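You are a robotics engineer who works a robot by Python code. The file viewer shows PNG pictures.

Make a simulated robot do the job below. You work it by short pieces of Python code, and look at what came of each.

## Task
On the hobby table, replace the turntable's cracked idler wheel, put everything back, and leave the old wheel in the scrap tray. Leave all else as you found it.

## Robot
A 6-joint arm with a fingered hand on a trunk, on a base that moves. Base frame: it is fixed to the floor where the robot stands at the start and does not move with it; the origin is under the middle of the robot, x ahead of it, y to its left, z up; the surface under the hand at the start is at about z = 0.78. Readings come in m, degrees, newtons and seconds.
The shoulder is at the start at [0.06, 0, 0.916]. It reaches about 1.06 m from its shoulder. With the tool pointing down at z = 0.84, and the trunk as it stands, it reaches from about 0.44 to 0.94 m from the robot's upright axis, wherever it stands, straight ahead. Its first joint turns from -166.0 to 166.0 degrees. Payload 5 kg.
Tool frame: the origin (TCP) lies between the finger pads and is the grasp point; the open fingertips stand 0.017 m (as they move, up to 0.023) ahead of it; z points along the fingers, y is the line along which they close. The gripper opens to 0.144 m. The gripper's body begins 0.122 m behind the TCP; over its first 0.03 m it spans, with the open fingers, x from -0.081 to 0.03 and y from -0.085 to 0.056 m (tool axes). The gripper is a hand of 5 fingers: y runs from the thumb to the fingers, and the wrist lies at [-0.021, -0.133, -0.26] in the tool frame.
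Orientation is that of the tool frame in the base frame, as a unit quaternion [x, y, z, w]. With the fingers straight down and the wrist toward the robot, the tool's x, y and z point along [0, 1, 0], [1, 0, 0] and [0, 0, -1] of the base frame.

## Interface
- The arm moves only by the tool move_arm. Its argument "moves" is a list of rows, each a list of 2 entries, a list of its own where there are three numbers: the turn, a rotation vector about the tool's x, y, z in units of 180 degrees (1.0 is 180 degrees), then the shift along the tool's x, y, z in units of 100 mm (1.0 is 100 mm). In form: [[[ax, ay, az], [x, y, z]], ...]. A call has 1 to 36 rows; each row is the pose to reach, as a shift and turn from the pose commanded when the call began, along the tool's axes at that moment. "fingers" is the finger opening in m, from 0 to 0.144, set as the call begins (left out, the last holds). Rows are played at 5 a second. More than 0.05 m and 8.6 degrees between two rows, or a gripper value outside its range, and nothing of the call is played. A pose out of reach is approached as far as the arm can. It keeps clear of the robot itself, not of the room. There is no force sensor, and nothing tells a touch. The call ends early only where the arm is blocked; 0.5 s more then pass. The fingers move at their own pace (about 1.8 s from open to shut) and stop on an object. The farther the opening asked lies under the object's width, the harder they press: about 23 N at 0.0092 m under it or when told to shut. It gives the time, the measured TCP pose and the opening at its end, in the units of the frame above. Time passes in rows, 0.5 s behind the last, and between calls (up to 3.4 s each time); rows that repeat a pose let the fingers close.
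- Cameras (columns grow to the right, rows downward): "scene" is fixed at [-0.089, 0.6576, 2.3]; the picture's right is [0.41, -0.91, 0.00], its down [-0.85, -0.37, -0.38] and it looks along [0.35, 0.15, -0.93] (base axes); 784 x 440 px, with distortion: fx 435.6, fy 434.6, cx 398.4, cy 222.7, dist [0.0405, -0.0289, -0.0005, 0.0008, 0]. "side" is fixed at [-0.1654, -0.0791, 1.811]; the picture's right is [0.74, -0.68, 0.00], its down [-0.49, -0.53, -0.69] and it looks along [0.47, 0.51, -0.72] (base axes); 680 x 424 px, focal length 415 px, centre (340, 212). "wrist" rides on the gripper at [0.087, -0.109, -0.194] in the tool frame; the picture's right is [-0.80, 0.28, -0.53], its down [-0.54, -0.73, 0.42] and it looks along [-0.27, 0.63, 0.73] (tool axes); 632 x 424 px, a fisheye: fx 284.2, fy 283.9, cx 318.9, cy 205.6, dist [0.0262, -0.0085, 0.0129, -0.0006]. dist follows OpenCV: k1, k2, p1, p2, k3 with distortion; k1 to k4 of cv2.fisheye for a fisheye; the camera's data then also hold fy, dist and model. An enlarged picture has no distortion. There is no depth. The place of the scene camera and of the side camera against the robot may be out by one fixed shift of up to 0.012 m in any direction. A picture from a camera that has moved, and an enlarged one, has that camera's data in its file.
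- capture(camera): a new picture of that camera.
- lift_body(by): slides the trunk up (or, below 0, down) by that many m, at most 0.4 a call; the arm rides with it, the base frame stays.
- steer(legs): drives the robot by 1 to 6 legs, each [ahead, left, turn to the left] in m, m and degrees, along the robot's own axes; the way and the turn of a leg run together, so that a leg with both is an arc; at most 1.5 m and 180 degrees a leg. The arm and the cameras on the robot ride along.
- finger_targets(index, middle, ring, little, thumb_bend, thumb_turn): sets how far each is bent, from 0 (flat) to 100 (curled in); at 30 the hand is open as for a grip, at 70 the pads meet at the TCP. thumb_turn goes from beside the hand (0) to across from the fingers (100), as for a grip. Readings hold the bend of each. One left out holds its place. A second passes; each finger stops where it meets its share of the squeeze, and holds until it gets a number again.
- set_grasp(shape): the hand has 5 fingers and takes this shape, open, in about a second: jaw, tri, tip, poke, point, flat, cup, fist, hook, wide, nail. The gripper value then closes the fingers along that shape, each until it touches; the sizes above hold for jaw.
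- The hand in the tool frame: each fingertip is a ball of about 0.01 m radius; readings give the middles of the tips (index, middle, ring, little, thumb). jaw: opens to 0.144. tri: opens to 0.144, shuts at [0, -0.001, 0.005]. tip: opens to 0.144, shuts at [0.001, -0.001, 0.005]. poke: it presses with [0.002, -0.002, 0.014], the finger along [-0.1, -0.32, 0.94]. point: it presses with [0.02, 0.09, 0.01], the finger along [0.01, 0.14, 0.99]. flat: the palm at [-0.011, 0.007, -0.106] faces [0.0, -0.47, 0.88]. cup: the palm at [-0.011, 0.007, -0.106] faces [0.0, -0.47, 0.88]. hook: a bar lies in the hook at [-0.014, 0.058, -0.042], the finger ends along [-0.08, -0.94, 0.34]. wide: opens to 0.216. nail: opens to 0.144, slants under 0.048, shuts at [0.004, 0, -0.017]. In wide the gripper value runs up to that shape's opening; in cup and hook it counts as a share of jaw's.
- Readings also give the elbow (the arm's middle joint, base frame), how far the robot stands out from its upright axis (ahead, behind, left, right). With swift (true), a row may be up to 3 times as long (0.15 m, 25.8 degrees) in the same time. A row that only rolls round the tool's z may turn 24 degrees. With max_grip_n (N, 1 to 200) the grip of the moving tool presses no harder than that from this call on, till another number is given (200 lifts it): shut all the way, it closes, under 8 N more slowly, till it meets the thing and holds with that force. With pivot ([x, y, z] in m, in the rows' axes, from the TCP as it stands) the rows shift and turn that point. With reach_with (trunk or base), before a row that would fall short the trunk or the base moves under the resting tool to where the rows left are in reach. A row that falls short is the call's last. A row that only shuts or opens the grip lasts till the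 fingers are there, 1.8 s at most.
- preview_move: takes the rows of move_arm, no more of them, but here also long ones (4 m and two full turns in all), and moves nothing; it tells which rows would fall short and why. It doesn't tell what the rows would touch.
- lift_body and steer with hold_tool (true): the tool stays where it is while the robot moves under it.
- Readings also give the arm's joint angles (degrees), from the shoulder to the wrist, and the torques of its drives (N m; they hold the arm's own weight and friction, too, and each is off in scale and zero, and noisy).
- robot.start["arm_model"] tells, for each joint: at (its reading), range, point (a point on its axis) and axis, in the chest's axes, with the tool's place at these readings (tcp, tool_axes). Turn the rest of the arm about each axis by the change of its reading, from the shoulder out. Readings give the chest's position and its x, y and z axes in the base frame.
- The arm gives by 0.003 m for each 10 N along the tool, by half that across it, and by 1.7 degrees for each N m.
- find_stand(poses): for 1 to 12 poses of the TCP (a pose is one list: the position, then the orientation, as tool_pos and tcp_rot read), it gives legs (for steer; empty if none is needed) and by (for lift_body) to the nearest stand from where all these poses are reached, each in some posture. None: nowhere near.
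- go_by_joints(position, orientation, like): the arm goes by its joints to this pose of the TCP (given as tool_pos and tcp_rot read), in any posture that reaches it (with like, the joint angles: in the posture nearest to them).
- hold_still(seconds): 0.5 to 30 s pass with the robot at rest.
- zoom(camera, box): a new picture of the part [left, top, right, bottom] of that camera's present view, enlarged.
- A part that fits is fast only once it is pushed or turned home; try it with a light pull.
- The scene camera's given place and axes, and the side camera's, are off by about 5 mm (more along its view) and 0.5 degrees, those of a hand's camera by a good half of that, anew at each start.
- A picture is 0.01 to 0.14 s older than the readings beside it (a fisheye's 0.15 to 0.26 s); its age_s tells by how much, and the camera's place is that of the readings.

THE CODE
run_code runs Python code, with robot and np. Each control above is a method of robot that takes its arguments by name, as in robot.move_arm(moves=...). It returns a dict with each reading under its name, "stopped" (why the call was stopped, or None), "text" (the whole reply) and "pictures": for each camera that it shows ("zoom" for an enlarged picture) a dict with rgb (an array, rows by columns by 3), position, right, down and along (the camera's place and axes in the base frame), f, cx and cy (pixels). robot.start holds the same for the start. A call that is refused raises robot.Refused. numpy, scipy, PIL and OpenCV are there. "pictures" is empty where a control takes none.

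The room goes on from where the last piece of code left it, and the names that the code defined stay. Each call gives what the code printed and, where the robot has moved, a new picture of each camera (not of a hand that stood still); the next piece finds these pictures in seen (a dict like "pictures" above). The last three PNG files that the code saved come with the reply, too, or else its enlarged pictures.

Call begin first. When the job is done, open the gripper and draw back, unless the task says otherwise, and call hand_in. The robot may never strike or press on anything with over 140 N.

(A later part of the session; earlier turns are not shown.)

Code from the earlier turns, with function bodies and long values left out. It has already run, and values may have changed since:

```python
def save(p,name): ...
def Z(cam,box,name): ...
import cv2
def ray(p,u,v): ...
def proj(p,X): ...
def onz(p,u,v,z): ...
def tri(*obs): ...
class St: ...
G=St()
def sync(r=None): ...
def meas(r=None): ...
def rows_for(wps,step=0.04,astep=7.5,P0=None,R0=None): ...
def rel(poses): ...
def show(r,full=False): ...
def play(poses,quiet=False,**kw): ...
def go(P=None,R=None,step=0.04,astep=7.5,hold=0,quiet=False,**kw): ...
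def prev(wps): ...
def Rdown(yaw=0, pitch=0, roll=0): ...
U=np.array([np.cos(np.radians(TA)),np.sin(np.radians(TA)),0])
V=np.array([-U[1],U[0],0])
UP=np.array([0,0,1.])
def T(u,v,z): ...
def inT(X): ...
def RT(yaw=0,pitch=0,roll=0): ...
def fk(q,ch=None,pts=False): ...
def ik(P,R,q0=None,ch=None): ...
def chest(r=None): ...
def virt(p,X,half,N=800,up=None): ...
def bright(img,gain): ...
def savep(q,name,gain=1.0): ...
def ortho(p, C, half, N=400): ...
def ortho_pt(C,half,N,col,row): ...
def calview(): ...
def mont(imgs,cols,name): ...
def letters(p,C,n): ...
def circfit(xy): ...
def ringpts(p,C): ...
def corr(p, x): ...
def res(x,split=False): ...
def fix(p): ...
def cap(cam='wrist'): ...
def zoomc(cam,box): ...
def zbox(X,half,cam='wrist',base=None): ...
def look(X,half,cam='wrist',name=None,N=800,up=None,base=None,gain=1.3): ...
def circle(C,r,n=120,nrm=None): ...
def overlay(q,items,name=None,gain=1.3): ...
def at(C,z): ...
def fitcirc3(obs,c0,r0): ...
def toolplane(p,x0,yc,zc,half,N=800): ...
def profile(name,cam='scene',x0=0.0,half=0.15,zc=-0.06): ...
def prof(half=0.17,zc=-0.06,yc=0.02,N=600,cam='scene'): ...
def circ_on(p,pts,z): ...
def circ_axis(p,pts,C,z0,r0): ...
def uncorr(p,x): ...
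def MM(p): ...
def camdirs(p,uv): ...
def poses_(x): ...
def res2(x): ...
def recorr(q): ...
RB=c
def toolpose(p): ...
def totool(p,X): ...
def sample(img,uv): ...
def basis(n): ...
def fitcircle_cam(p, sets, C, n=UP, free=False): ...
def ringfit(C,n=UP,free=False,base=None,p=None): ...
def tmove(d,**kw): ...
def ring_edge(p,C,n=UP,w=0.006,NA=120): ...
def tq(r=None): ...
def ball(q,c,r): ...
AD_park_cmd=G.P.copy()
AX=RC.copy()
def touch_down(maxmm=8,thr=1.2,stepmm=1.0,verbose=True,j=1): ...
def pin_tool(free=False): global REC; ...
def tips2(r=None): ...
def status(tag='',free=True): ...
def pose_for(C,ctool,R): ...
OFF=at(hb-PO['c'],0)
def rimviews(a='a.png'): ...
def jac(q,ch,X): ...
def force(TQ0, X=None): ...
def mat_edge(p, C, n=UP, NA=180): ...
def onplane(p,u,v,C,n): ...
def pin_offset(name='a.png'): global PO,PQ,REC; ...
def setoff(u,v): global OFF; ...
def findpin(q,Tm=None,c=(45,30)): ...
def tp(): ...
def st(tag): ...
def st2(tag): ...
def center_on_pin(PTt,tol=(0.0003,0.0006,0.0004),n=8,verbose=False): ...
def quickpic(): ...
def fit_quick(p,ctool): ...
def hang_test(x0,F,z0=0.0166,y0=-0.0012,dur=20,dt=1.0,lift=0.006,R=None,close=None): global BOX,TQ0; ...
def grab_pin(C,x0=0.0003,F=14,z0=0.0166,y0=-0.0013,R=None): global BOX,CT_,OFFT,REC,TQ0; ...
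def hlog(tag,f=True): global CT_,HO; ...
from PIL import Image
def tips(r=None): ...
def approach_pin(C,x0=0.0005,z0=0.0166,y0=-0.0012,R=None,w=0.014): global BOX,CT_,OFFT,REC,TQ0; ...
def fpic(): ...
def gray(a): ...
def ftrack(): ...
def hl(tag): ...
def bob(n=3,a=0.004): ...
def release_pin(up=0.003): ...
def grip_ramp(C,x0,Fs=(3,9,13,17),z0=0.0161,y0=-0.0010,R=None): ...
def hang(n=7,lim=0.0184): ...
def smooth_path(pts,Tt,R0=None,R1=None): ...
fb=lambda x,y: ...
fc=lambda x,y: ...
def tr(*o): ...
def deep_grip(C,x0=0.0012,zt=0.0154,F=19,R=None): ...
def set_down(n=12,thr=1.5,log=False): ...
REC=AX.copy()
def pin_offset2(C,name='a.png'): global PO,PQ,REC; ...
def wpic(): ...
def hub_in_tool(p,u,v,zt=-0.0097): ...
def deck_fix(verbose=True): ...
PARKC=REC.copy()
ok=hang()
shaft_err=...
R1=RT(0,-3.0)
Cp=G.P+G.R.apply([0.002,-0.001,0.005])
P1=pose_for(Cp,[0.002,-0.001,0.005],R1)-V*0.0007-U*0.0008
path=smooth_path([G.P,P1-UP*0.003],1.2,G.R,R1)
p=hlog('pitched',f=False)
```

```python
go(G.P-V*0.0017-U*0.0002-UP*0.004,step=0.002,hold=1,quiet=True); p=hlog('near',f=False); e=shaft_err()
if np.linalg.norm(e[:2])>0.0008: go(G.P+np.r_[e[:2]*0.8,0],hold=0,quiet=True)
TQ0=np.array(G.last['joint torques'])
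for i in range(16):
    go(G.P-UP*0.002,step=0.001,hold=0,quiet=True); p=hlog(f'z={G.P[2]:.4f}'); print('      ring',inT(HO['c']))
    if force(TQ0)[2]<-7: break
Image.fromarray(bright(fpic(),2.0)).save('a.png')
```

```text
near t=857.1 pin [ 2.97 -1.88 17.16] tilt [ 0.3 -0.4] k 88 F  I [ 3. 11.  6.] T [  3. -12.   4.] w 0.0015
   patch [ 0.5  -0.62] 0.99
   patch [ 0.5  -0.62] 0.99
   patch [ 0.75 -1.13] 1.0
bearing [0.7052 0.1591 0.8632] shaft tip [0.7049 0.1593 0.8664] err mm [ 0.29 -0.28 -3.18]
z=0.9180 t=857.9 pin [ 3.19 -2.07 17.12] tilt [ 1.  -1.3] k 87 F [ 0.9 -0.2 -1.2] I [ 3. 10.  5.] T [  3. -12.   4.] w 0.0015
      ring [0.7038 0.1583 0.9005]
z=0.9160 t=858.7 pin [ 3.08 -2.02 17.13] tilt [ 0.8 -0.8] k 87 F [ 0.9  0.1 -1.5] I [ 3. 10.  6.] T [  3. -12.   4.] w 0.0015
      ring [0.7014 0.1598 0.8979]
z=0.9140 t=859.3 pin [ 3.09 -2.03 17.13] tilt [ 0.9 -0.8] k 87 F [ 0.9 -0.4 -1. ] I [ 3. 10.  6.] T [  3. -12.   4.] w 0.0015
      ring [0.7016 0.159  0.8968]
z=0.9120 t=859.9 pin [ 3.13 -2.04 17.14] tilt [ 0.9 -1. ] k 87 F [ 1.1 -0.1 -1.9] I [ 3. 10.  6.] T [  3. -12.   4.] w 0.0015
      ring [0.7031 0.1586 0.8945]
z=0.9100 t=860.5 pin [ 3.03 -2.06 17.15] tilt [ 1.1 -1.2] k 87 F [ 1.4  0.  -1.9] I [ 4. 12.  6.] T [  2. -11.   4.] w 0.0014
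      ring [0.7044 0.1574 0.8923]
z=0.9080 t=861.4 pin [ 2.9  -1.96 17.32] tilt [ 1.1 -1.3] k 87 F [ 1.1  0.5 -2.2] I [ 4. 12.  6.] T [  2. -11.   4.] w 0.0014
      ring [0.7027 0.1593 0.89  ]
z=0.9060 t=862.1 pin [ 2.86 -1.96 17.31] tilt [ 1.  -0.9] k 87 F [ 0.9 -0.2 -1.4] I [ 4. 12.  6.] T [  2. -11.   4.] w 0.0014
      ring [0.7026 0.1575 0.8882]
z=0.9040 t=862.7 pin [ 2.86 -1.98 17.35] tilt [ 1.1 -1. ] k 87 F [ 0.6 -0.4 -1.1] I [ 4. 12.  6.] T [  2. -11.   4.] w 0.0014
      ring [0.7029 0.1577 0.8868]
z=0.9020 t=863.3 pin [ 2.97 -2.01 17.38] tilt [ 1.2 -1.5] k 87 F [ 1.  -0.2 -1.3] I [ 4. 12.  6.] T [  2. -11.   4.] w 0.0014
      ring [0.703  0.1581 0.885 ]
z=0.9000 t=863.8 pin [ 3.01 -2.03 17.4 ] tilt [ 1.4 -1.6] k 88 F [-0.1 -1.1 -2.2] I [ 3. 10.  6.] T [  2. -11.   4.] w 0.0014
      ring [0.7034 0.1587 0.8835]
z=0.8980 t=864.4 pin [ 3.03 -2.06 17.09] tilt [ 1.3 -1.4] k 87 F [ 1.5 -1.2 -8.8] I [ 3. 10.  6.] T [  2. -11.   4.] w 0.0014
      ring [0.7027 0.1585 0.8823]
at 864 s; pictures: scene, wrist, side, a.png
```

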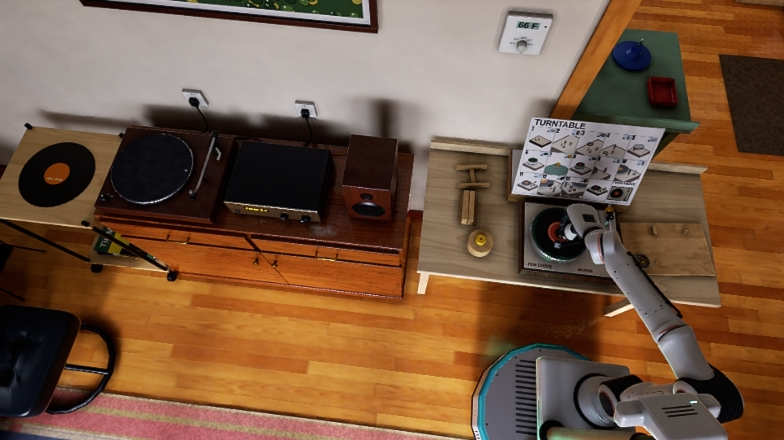

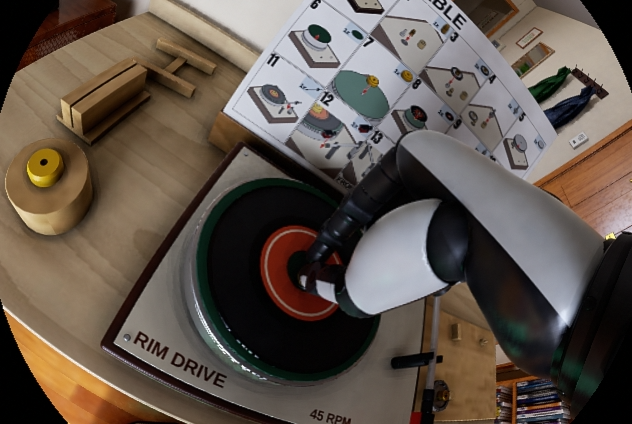

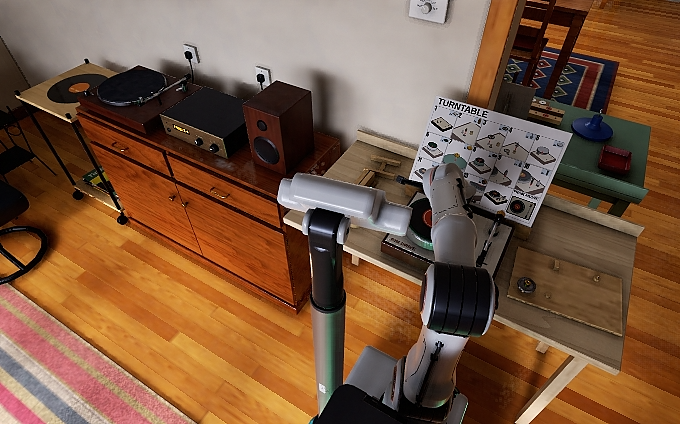

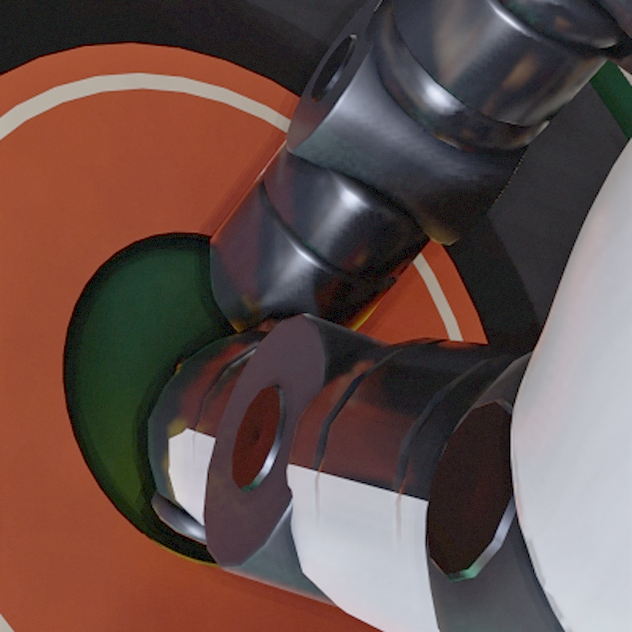

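```python
go(G.P+V*0.001-U*0.0008-UP*0.001,hold=0,quiet=True); hlog('level')
for i in range(4):
    go(G.P-UP*0.001,hold=0,quiet=True); hlog(f'z={G.P[2]:.4f}')
    if force(TQ0)[2]<-16: break
f=force(TQ0)[2]
go(G.P+UP*((-f-12)*0.00035+0.0012),hold=1,quiet=True); hlog('unload')
go(hold=4,fingers=0.010,quiet=True); hlog('open')
go(G.P+UP*0.03,step=0.006,hold=1,quiet=True)
go(at(AX,0.95)-V*0.025,RT(),hold=3,quiet=True)
pin_offset2(AX)
```

```text
level t=864.8 pin [ 2.95 -2.04 16.8 ] tilt [ 0.9 -1. ] k 87 F [  0.9  -0.2 -12.6] I [ 3. 12.  5.] T [  2. -11.   4.] w 0.0014
z=0.8960 t=865.1 pin [ 2.66 -1.63 16.61] tilt [ 0.1 -0.1] k 89 F [  2.2  -0.7 -15.7] I [ 3. 12.  5.] T [  2. -11.   4.] w 0.0014
z=0.8950 t=865.7 pin [ 2.28 -1.62 16.25] tilt [ 0.1 -0. ] k 87 F [  2.7  -0.9 -18.6] I [ 2. 10.  6.] T [  2. -11.   4.] w 0.0014
unload t=866.4 pin [ 2.27 -1.57 16.67] tilt [ 0.  -0.1] k 88 F [  0.3  -0.3 -10.3] I [ 3. 11.  6.] T [  2. -11.   4.] w 0.0014
open t=868.1 pin [ 2.52 -1.57 15.52] tilt [ 0.  -0.1] k 86 F [  0.3   0.2 -13.4] I [ 3. 14.  6.] T [  1. -16.   4.] w 0.0098
ring [0.7031 0.1582 0.8836] tool [23.5667 -2.2326 66.1493] tilt [-0.0258  0.0724]
at 871 s; pictures: scene, wrist, side, a.png
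```

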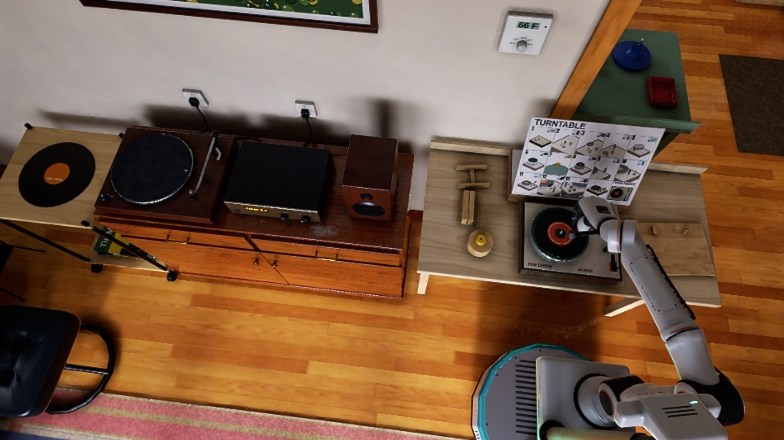

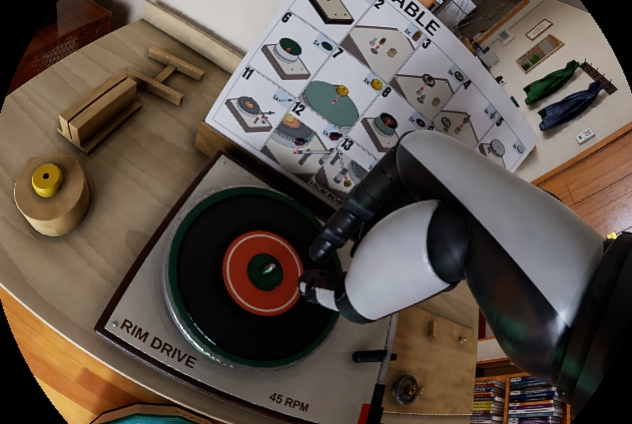

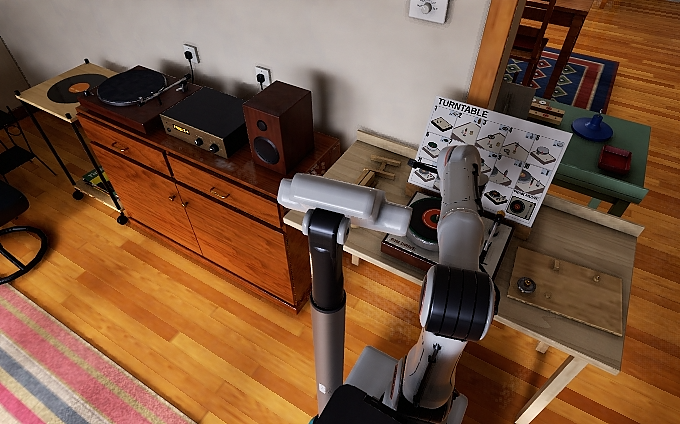

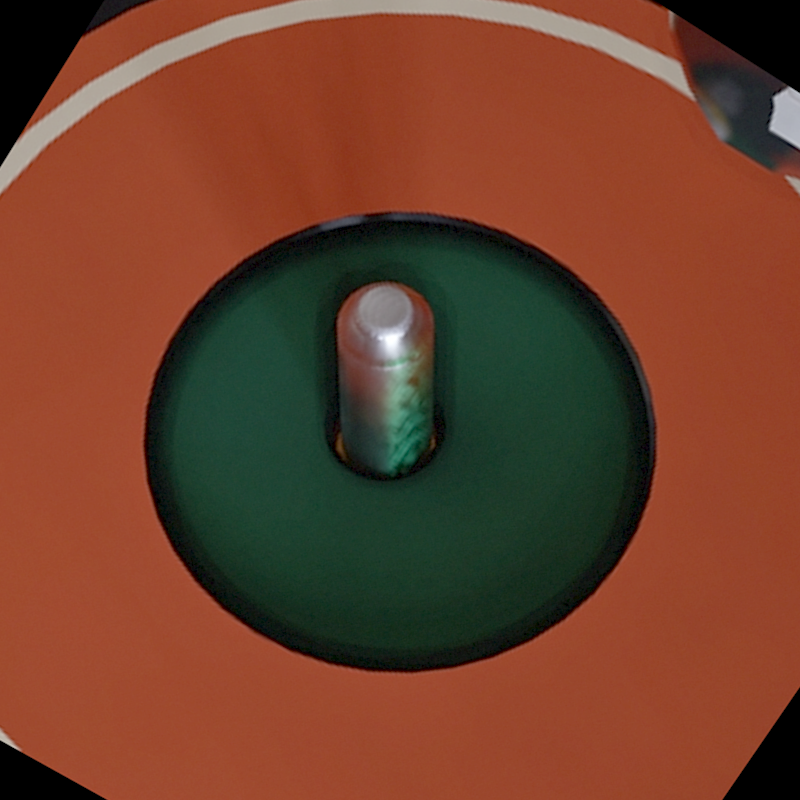

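```python
setoff(384,309)
dirn=OFF/np.linalg.norm(OFF); yaw=np.degrees(np.arctan2(inT(dirn)[1],inT(dirn)[0])); print(yaw,np.linalg.norm(OFF))
Rp=RT(yaw); print(inT(Rp.apply([0,1,0])))
Pp=pose_for(REC,[0.001,0.114,0.024],Rp)
print(prev([(at(Pp,0.93),Rp),(Pp,Rp),(Pp-UP*0.01,Rp)]))
go(at(Pp,0.93),Rp,fingers=0.02,quiet=True)
go(Pp,Rp,step=0.012,hold=3); print(tips(),G.last['joint angles'])
o=ringfit(REC); print(o['tool']*1000,o['k'])
q=look(G.P+Rp.apply([0,0.02,0.018]),0.03,name='a.png',gain=2.0)
q2=look(AX+UP*0.006,0.045,name='b.png',gain=1.8)
```

```text
pin-ring mm [1.7061 0.2547 0.    ]
8.490518802487326 0.001724998823968572
[0.989  0.1476 0.    ]
every row is in reach
fingertips at the last pose, as now bent (base frame): [[0.536, 0.318, 0.891], [0.523, 0.297, 0.964], [0.53, 0.273, 0.976], [0.535, 0.259, 0.985], [0.508, 0.304, 0.893]]
{'stopped': None, 'text': 'every row is in reach\nfingertips at the last pose, as now bent (base frame): [[0.536, 0.318, 0.891], [0.523, 0.297, 0.964], [0.53, 0.273, 0.976], [0.535, 0.259, 0.985], [0.508, 0.304, 0.893]]', 'every row is in reach': '', 'fingertips at the last pose, as now bent (base frame)': [[0.536, 0.318, 0.891], [0.523, 0.297, 0.964], [0.53, 0.273, 0.976], [0.535, 0.259, 0.985], [0.508, 0.304, 0.893]], 'pictures': {}}
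t 872.7 pos [0.5238 0.3099 0.9085] err mm [1.7899 0.2569 0.8904] rot err [ 0.32  0.07 -0.37] w 0.0177 stopped None
I(1.3,18.0,6.5) M(-12.0,-5.4,-67.1) R(-35.1,-9.9,-78.8) L(-50.7,-12.6,-88.6) T(0.6,-20.9,4.1) [-20.1, -25.9, 0.0, 131.9, -23.2, 42.9, 8.0]
[  1.7226 113.2364  24.4492] 78
at 873 s; pictures: scene, wrist, side, a.png, b.png
```

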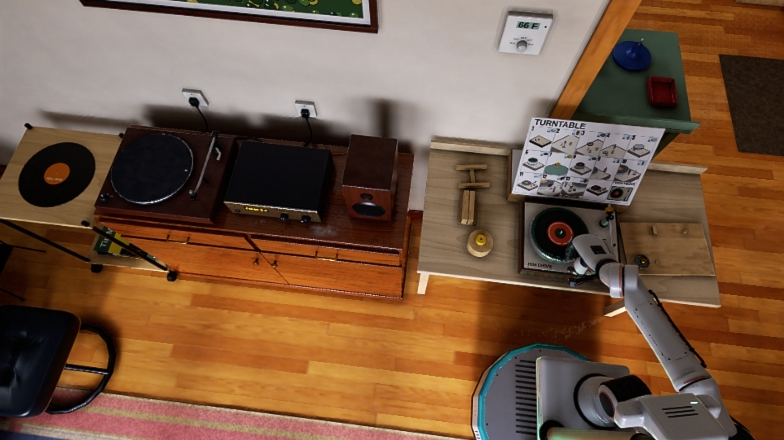

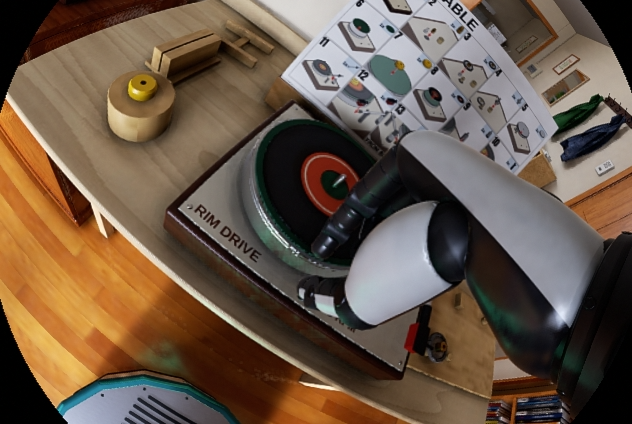

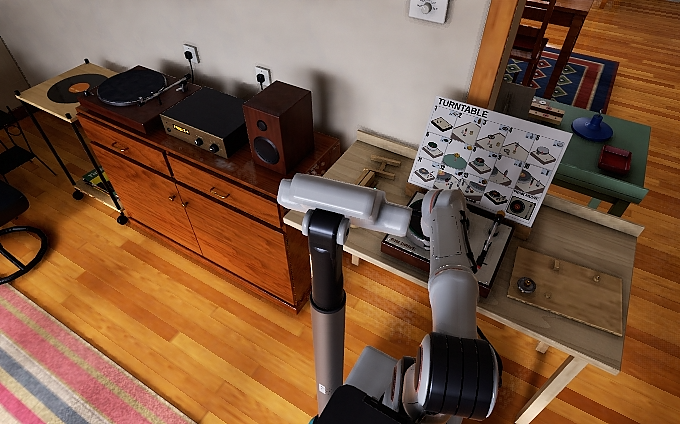

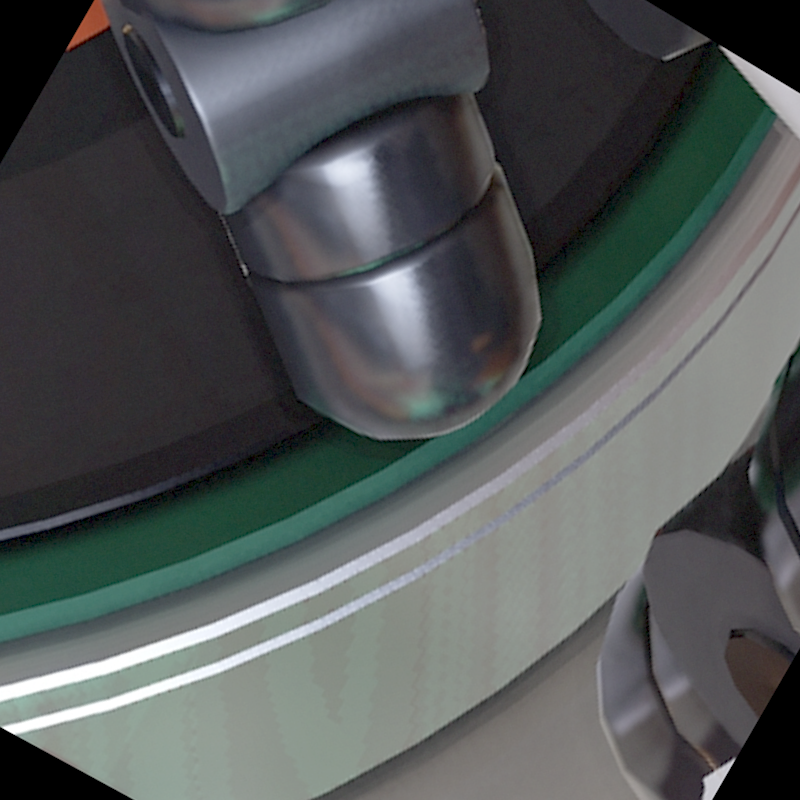

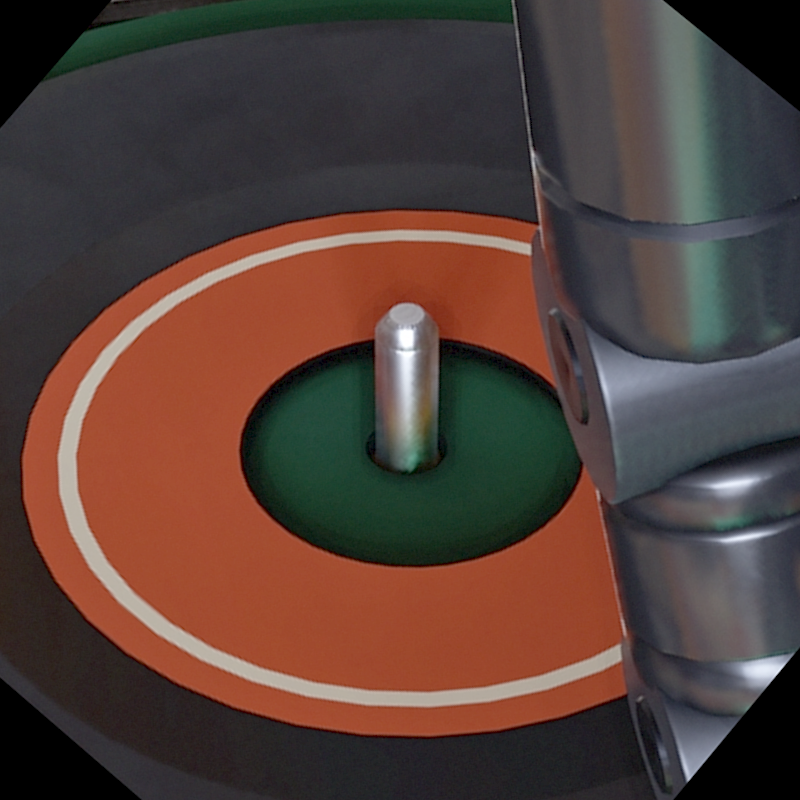

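```python
TP_=gray(q2['rgb'])[290:365,366:446]; TPo=(406-366,312-290)
def rec_off():
    global REC
    o=ringfit(REC,free=True); REC=o['c']; qq=look(AX+UP*0.006,0.045)
    m=cv2.matchTemplate(gray(qq['rgb'])[230:430,320:500],TP_,cv2.TM_CCOEFF_NORMED); _,mx,_,l=cv2.minMaxLoc(m)
    u_,v_=l[0]+320+TPo[0],l[1]+230+TPo[1]; n=o['n']
    off=onplane(qq,u_,v_,o['c']+n*0.018,n)-n*0.018-o['c']
    return inT(off)[:2]*1000,o,mx
off0,o,mx=rec_off(); BIAS=off0-inT(OFF)[:2]*1000; print(off0,BIAS,mx)
TQ0=np.array(G.last['joint torques'])
def rlog(tag):
    off,o,mx=rec_off(); print(tag,'off',(off-BIAS).round(2),'ring tool',(o['tool']*1000).round(2),'tilt',np.degrees(inT(o['n'])[:2]).round(1),'F',force(TQ0),round(mx,2)); return off-BIAS,o
tmove([o['tool'][0]-0.0013,o['tool'][1]-0.1115,o['tool'][2]-0.0160],step=0.004,hold=2,quiet=True); off,o=rlog('down')
tmove([0,0,o['tool'][2]-0.0144],hold=2,quiet=True); off,o=rlog('down2')
dv=inT(dirn)[:2]
for i in range(12):
    tmove([0,0.0005,0],hold=2,quiet=True); off,o=rlog(f'push{i}')
    if off@dv<0.35 or np.abs(np.degrees(inT(o['n'])[:2])).max()>1.5: break
q2b=look(AX+UP*0.006,0.045,name='b.png',gain=1.8)
```

```text
[2.0958 0.2624] [0.3897 0.0077] 0.9997685551643372
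down off [1.76 0.07] ring tool [  1.62 111.57  15.97] tilt [0.1 0. ] F [-0.8  0.1  0.9] 1.0
down2 off [1.86 0.19] ring tool [  1.57 110.9   14.14] tilt [-0.3 -0. ] F [ 0.1  0.5 -1.1] 1.0
push0 off [1.82 0.2 ] ring tool [  1.2  111.26  14.45] tilt [-0.2 -0.1] F [ 0.1  0.  -0.7] 1.0
push1 off [1.65 0.09] ring tool [  0.95 109.96  14.11] tilt [-0.3 -0. ] F [ 0.7  0.4 -0.6] 1.0
push2 off [1.6  0.12] ring tool [  0.96 110.1   14.14] tilt [-0.5 -0.1] F [ 0.4 -0.1 -0.6] 1.0
push3 off [0.68 0.19] ring tool [  1.51 110.15  14.5 ] tilt [-0.4 -0. ] F [ 0.6  0.4 -1.1] 1.0
push4 off [0.55 0.23] ring tool [  1.22 110.07  14.08] tilt [-0.4 -0.1] F [ 0.2 -0.2 -0. ] 1.0
push5 off [0.29 0.07] ring tool [  0.97 109.93  14.79] tilt [-0.2 -0.1] F [ 0.4  0.2 -0.1] 1.0
at 880 s; pictures: scene, wrist, side, b.png
```

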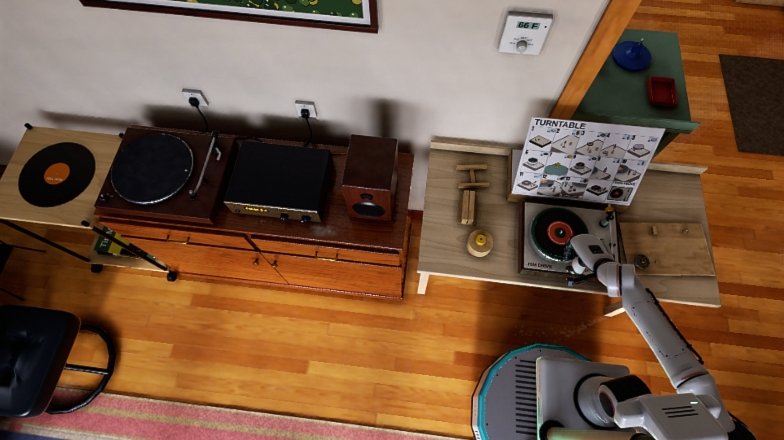

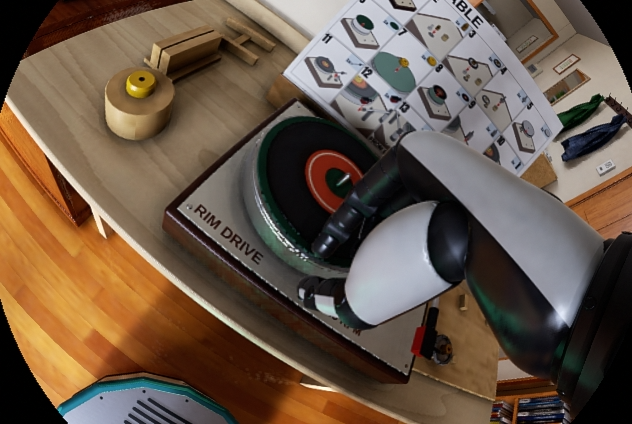

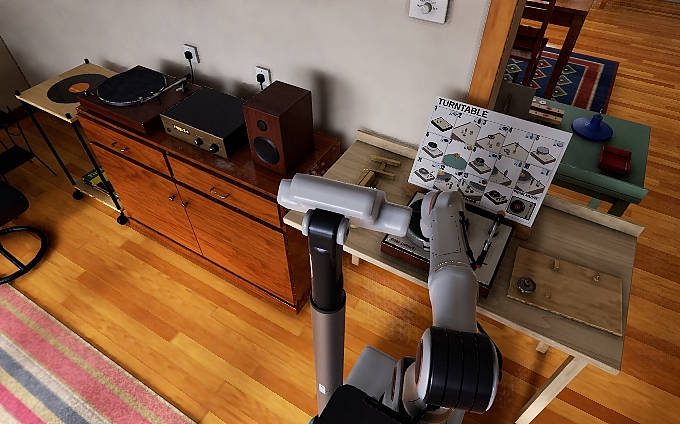

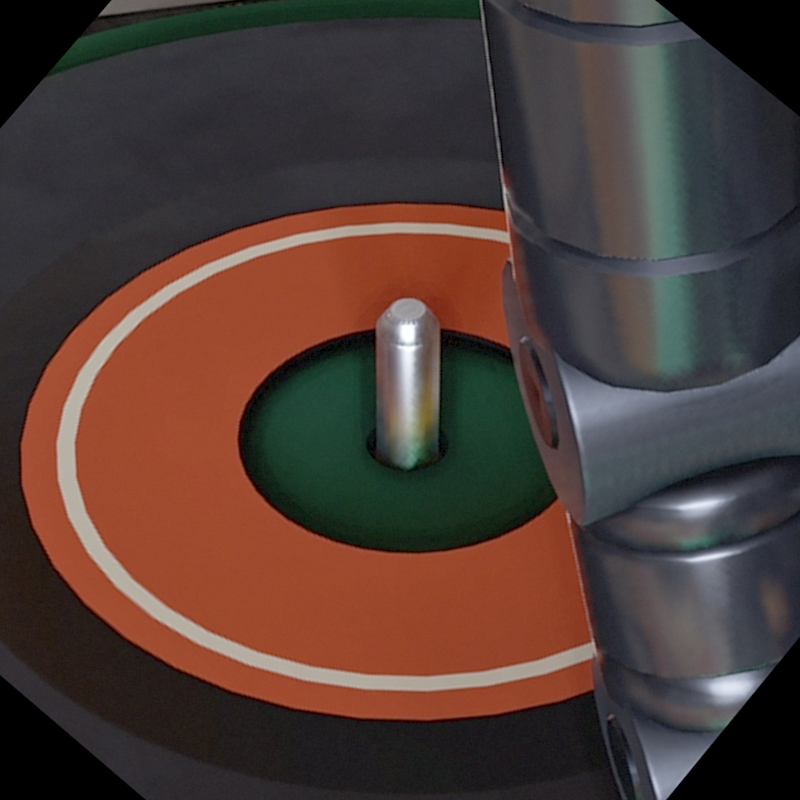

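```python
tmove([0,-0.001,-0.003],hold=0,quiet=True)
go(G.P+UP*0.03,step=0.01,quiet=True)
go(at(AX,0.95)-V*0.025,RT(),hold=3,quiet=True)
pin_offset2(AX)
go(T(0.68,0.25,0.96),RT(),quiet=True)
G.last=robot.set_grasp(shape='nail')
go(hold=5,fingers=0.047,max_grip_n=200,quiet=True); print(tips())
print(type(AD_park_cmd), AD_park_cmd, inT(RB))
```

```text
ring [0.7046 0.1601 0.8834] tool [23.68   -0.6151 64.6669] tilt [ 0.0559 -0.0796]
I(1.8,33.5,-16.8) M(-12.4,-6.1,-67.7) R(-35.1,-9.9,-78.8) L(-50.7,-12.6,-88.6) T(1.9,-34.6,-18.1)
<class 'numpy.ndarray'> [0.513  0.5988 0.8225] [0.6668 0.4211 0.8269]
at 888 s; pictures: scene, wrist, side, a.png
```

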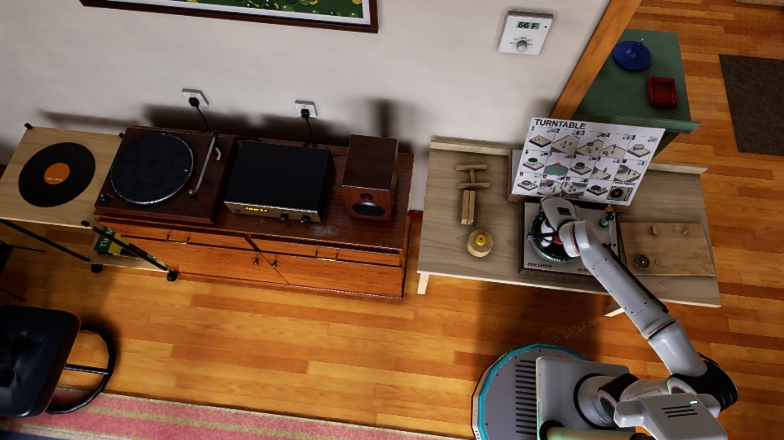

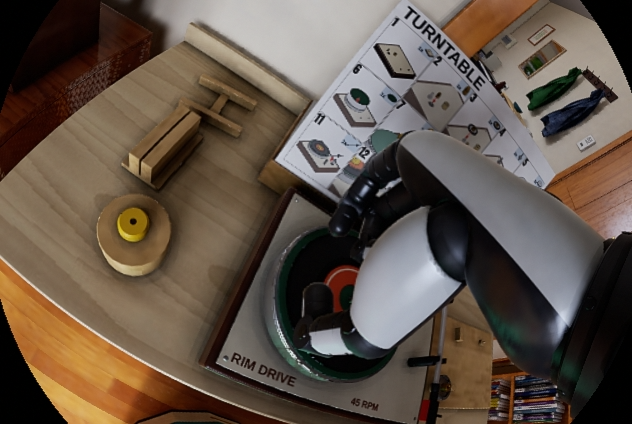

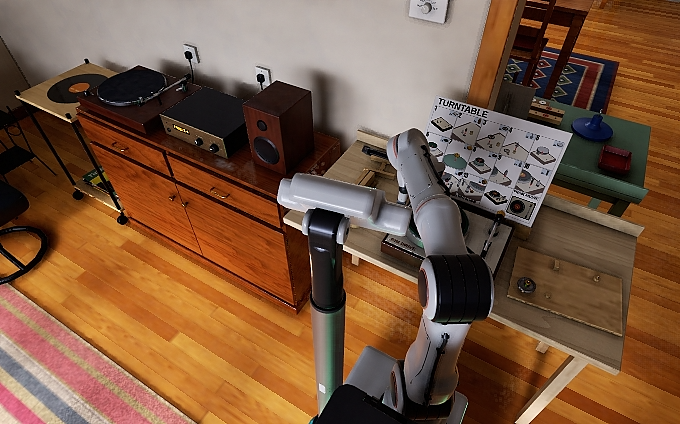

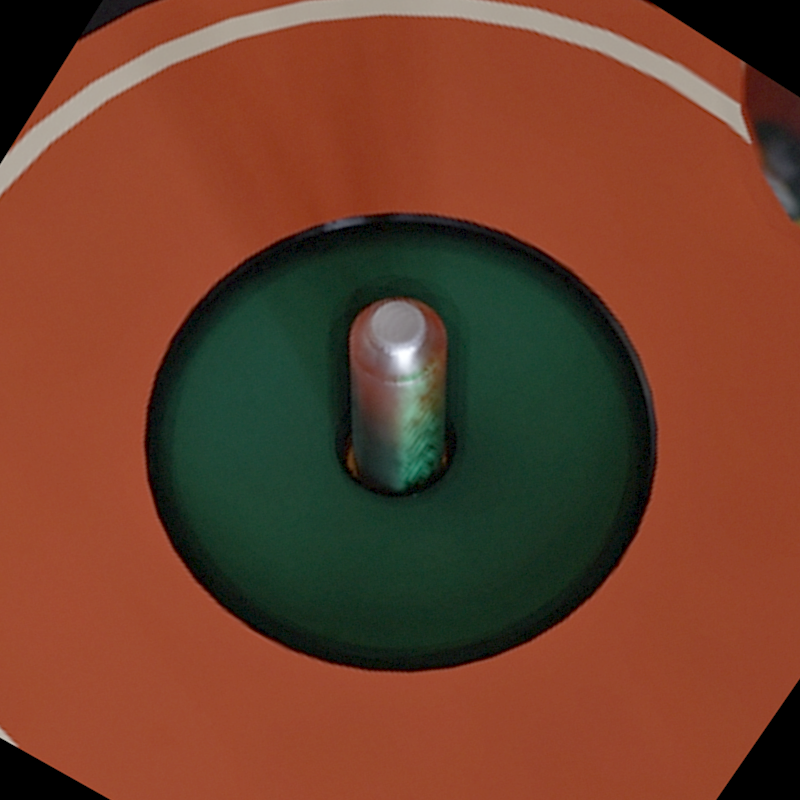

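```python
setoff(398,323)
ADT=at(RB,0.841)
qa=look(ADT,0.04,name='a.png',gain=1.4)
go(pose_for(at(RB,0.8269),[0.0025,-0.0005,-0.0063+0.045],RT())-np.array([0.001,0,0]),hold=3); print(G.last['joint angles'])
qb2=look(ADT,0.04,name='b.png',gain=1.4)
```

```text
pin-ring mm [0.1186 0.0692 0.    ]
t 890.1 pos [0.5126 0.5991 0.8662] err mm [0.9428 0.9549 0.6   ] rot err [ 0.02  0.41 -0.15] w 0.0445 stopped None
[-49.3, 14.3, 0.0, 96.8, -53.5, 56.7, 55.2]
at 890 s; pictures: scene, wrist, side, a.png, b.png
```

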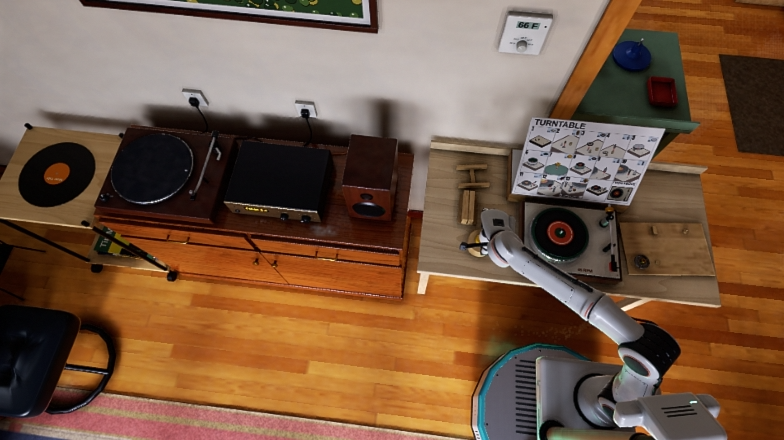

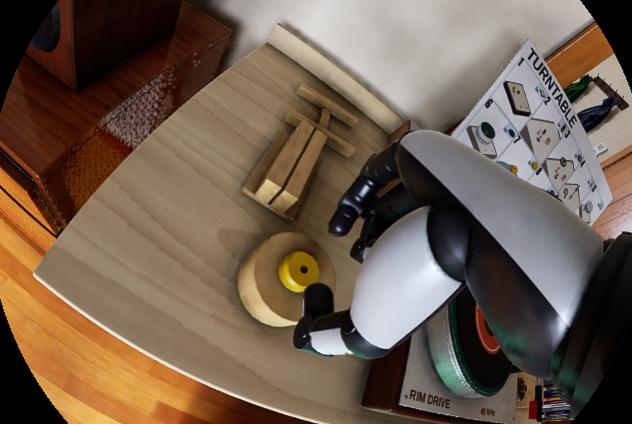

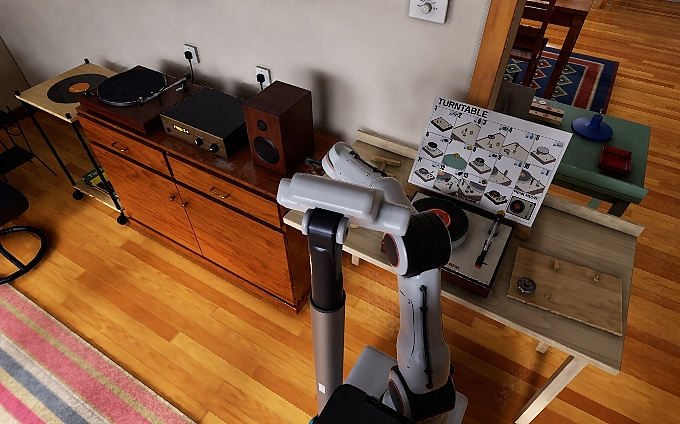

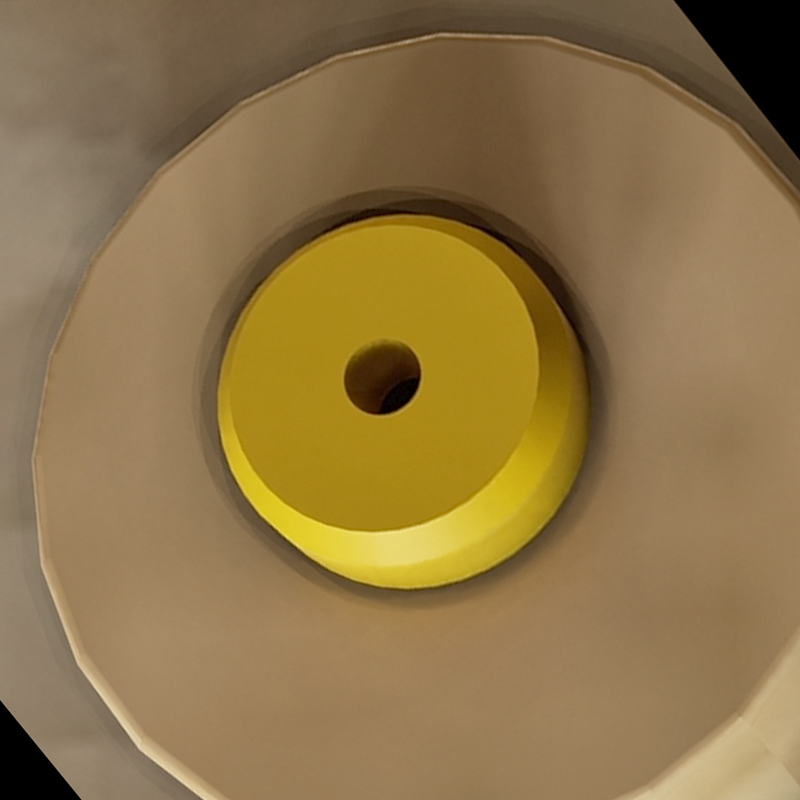

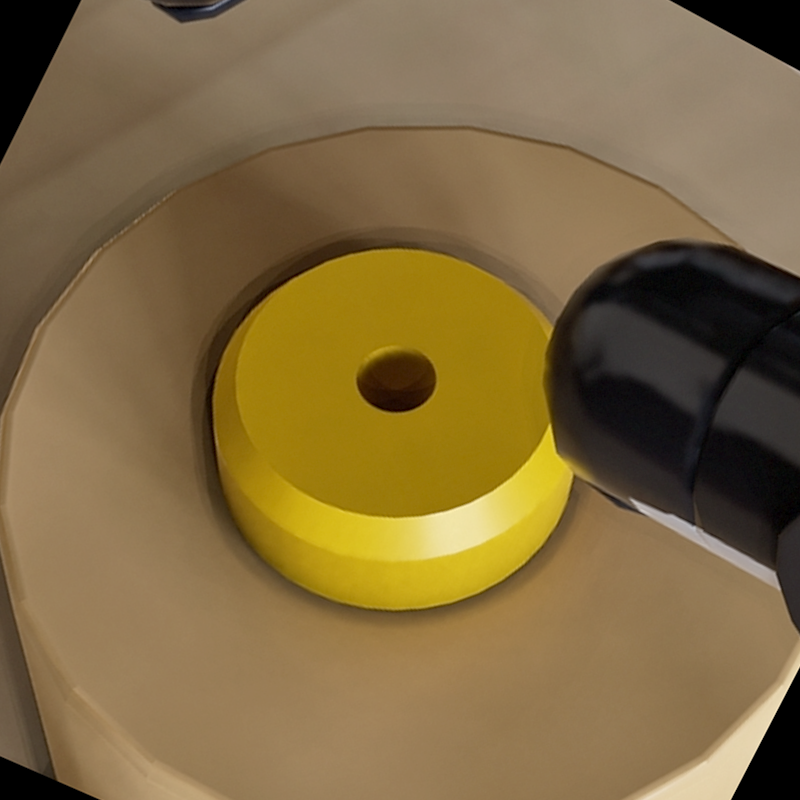

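```python
ADT,e=tri((qa,382.5,377),(qb2,396.5,379)); print(inT(ADT),e)
c,r=circ_on(qa,[(230,385),(385,224),(538,365),(385,531),(275,268),(495,268),(277,488),(495,485)],ADT[2]); print(inT(c),r); RTOP=r
c,r=circ_on(qa,[(344,378),(382,339),(421,376),(383,415)],ADT[2]); print(inT(c),r); RHOLE=r
X=onz(qb2,396.5,379,ADT[2]); at_=totool(qb2['raw'],X); print(at_*1000)
tgt=np.array([0.0025,-0.0005,-0.0063-0.014+0.0022])
tmove(at_-tgt-[0,0,0.006],step=0.01,hold=2,quiet=True); TQ0=np.array(G.last['joint torques'])
q=look(ADT,0.04,name='a.png',gain=1.4); print(meas()[0],tips())
```

```text
[0.6674 0.4216 0.8452] [0.0006 0.0006]
[0.6682 0.4218 0.8452] 0.015859955797339127
[0.668  0.4218 0.8452] 0.003939364104912995
[ 3.2727 -0.4826 22.53  ]
[0.5126 0.6002 0.8316] I(1.8,33.5,-16.8) M(-12.4,-6.1,-67.7) R(-35.1,-9.9,-78.8) L(-50.7,-12.6,-88.6) T(1.9,-34.6,-18.1)
at 891 s; pictures: scene, wrist, side, a.png
```

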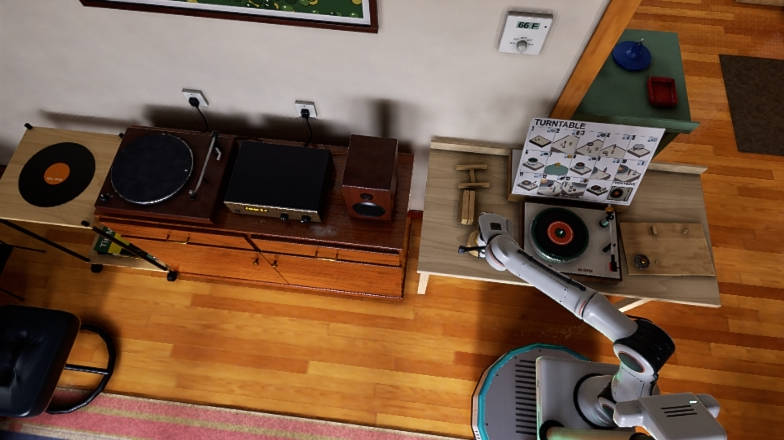

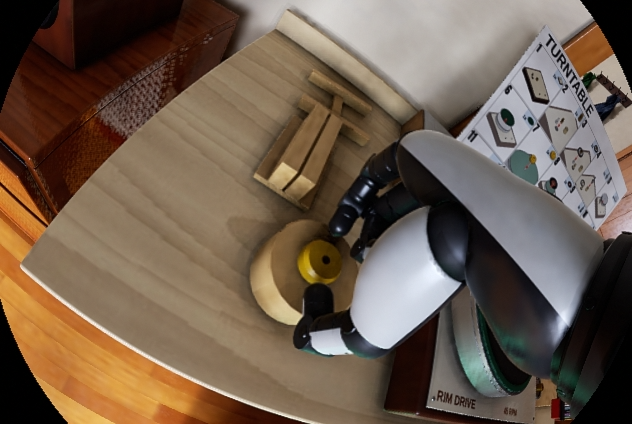

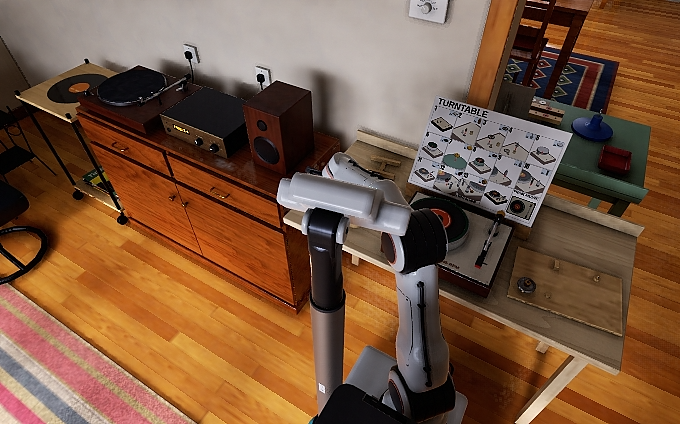

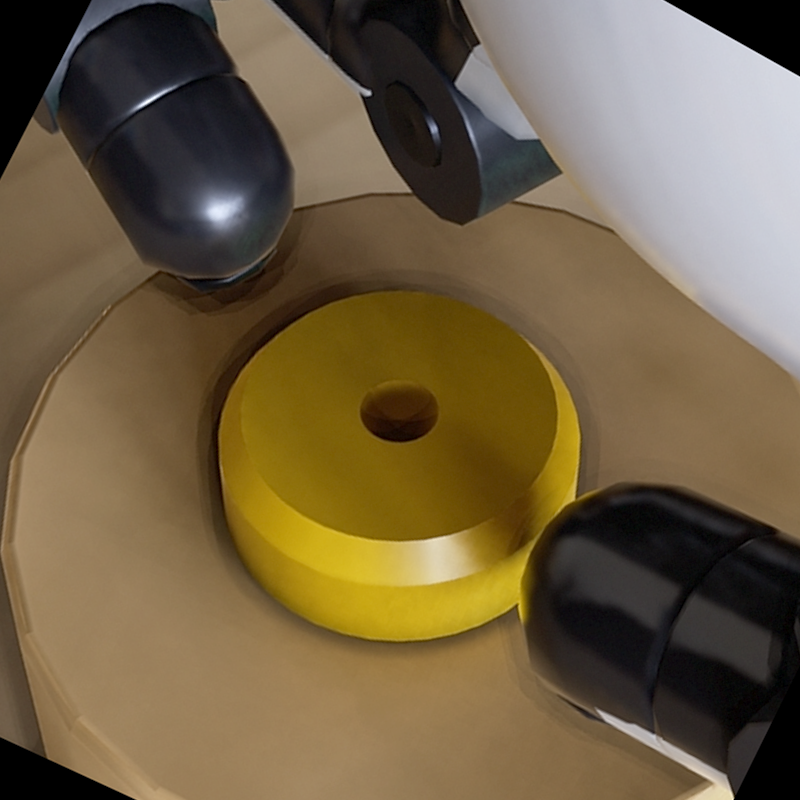

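```python
X=onz(q,399,411,0.841); at_=totool(q['raw'],X); print(inT(X),at_*1000)
tmove([at_[0]-0.0025,at_[1]+0.0005,0.005],hold=2,quiet=True); TQ0=np.array(G.last['joint torques'])
for i in range(10):
    go(G.P-UP*0.001,hold=1,quiet=True); f=force(TQ0); print(round(G.P[2],4),meas()[0][2],f)
    if f[2]<-3.5: break
q=look(at(ADT,0.841),0.04,name='a.png',gain=1.4)
```

```text
[0.6688 0.4205 0.841 ] [ 0.6666  1.1122 -8.6922]
0.825 0.8241 [ 0.4 -0.6  0.4]
0.824 0.8239 [ 0.5  0.5 -1.2]
0.823 0.8232 [ 1.1  0.5 -1.1]
0.822 0.8227 [ 0.2  0.4 -0.7]
0.821 0.8206 [ 0.   0.2 -0.8]
0.82 0.8201 [-0.   0.6 -2.7]
0.819 0.8198 [ 0.4  0.  -4.4]
at 897 s; pictures: scene, wrist, side, a.png
```

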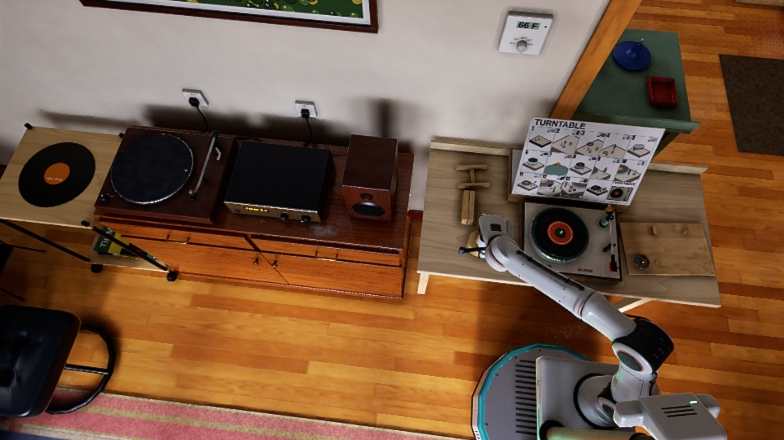

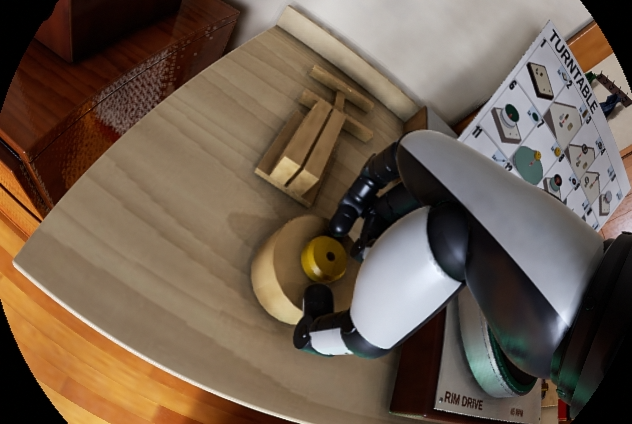

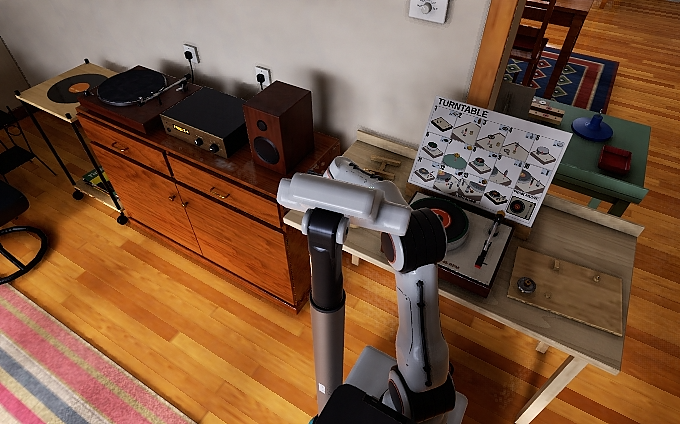

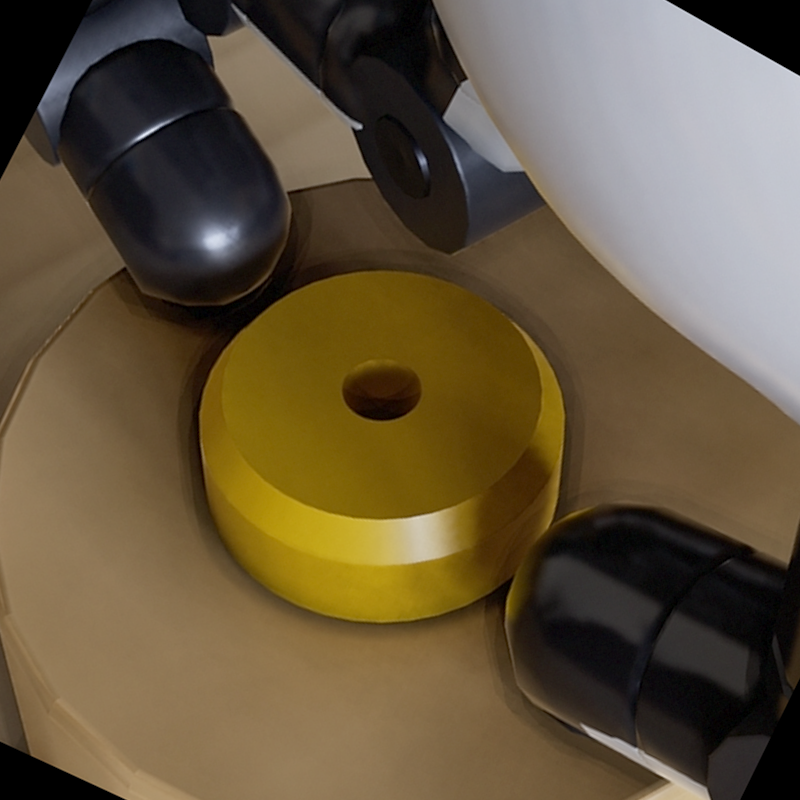

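```python
X=onz(q,382,390,0.841); at_=totool(q['raw'],X); print(inT(X),at_*1000)
go(at(G.P,0.8215),hold=0,quiet=True); tmove([at_[0]-0.0025,at_[1]+0.0005,0],hold=2,quiet=True)
b=cap(); c=proj(b,G.P+G.R.apply([0.002,0,-0.015])); AB=[int(c[0]-42),int(c[1]-42),int(c[0]+42),int(c[1]+42)]
def apic(): return zoomc('wrist',AB)
a0=apic()
go(hold=8,fingers=0.0,max_grip_n=5,quiet=True); print(tips(),G.last['width']); a1=apic()
go(G.P+UP*0.006,step=0.002,hold=2,quiet=True); a2=apic(); print(G.last['width'])
G.last=robot.hold_still(seconds=1.5); a3=apic()
mont([bright(a['rgb'],1.6) for a in (a0,a1,a2,a3)],2,'a.png')
```

```text
[0.6695 0.4222 0.841 ] [  3.2085  -0.9702 -19.9742]
I(3.4,24.3,-16.0) M(-12.1,-3.6,-81.5) R(-35.3,-6.8,-91.2) L(-51.5,-10.0,-98.8) T(3.4,-28.2,-17.6) 0.03
0.03
at 903 s; pictures: scene, wrist, side, a.png
```

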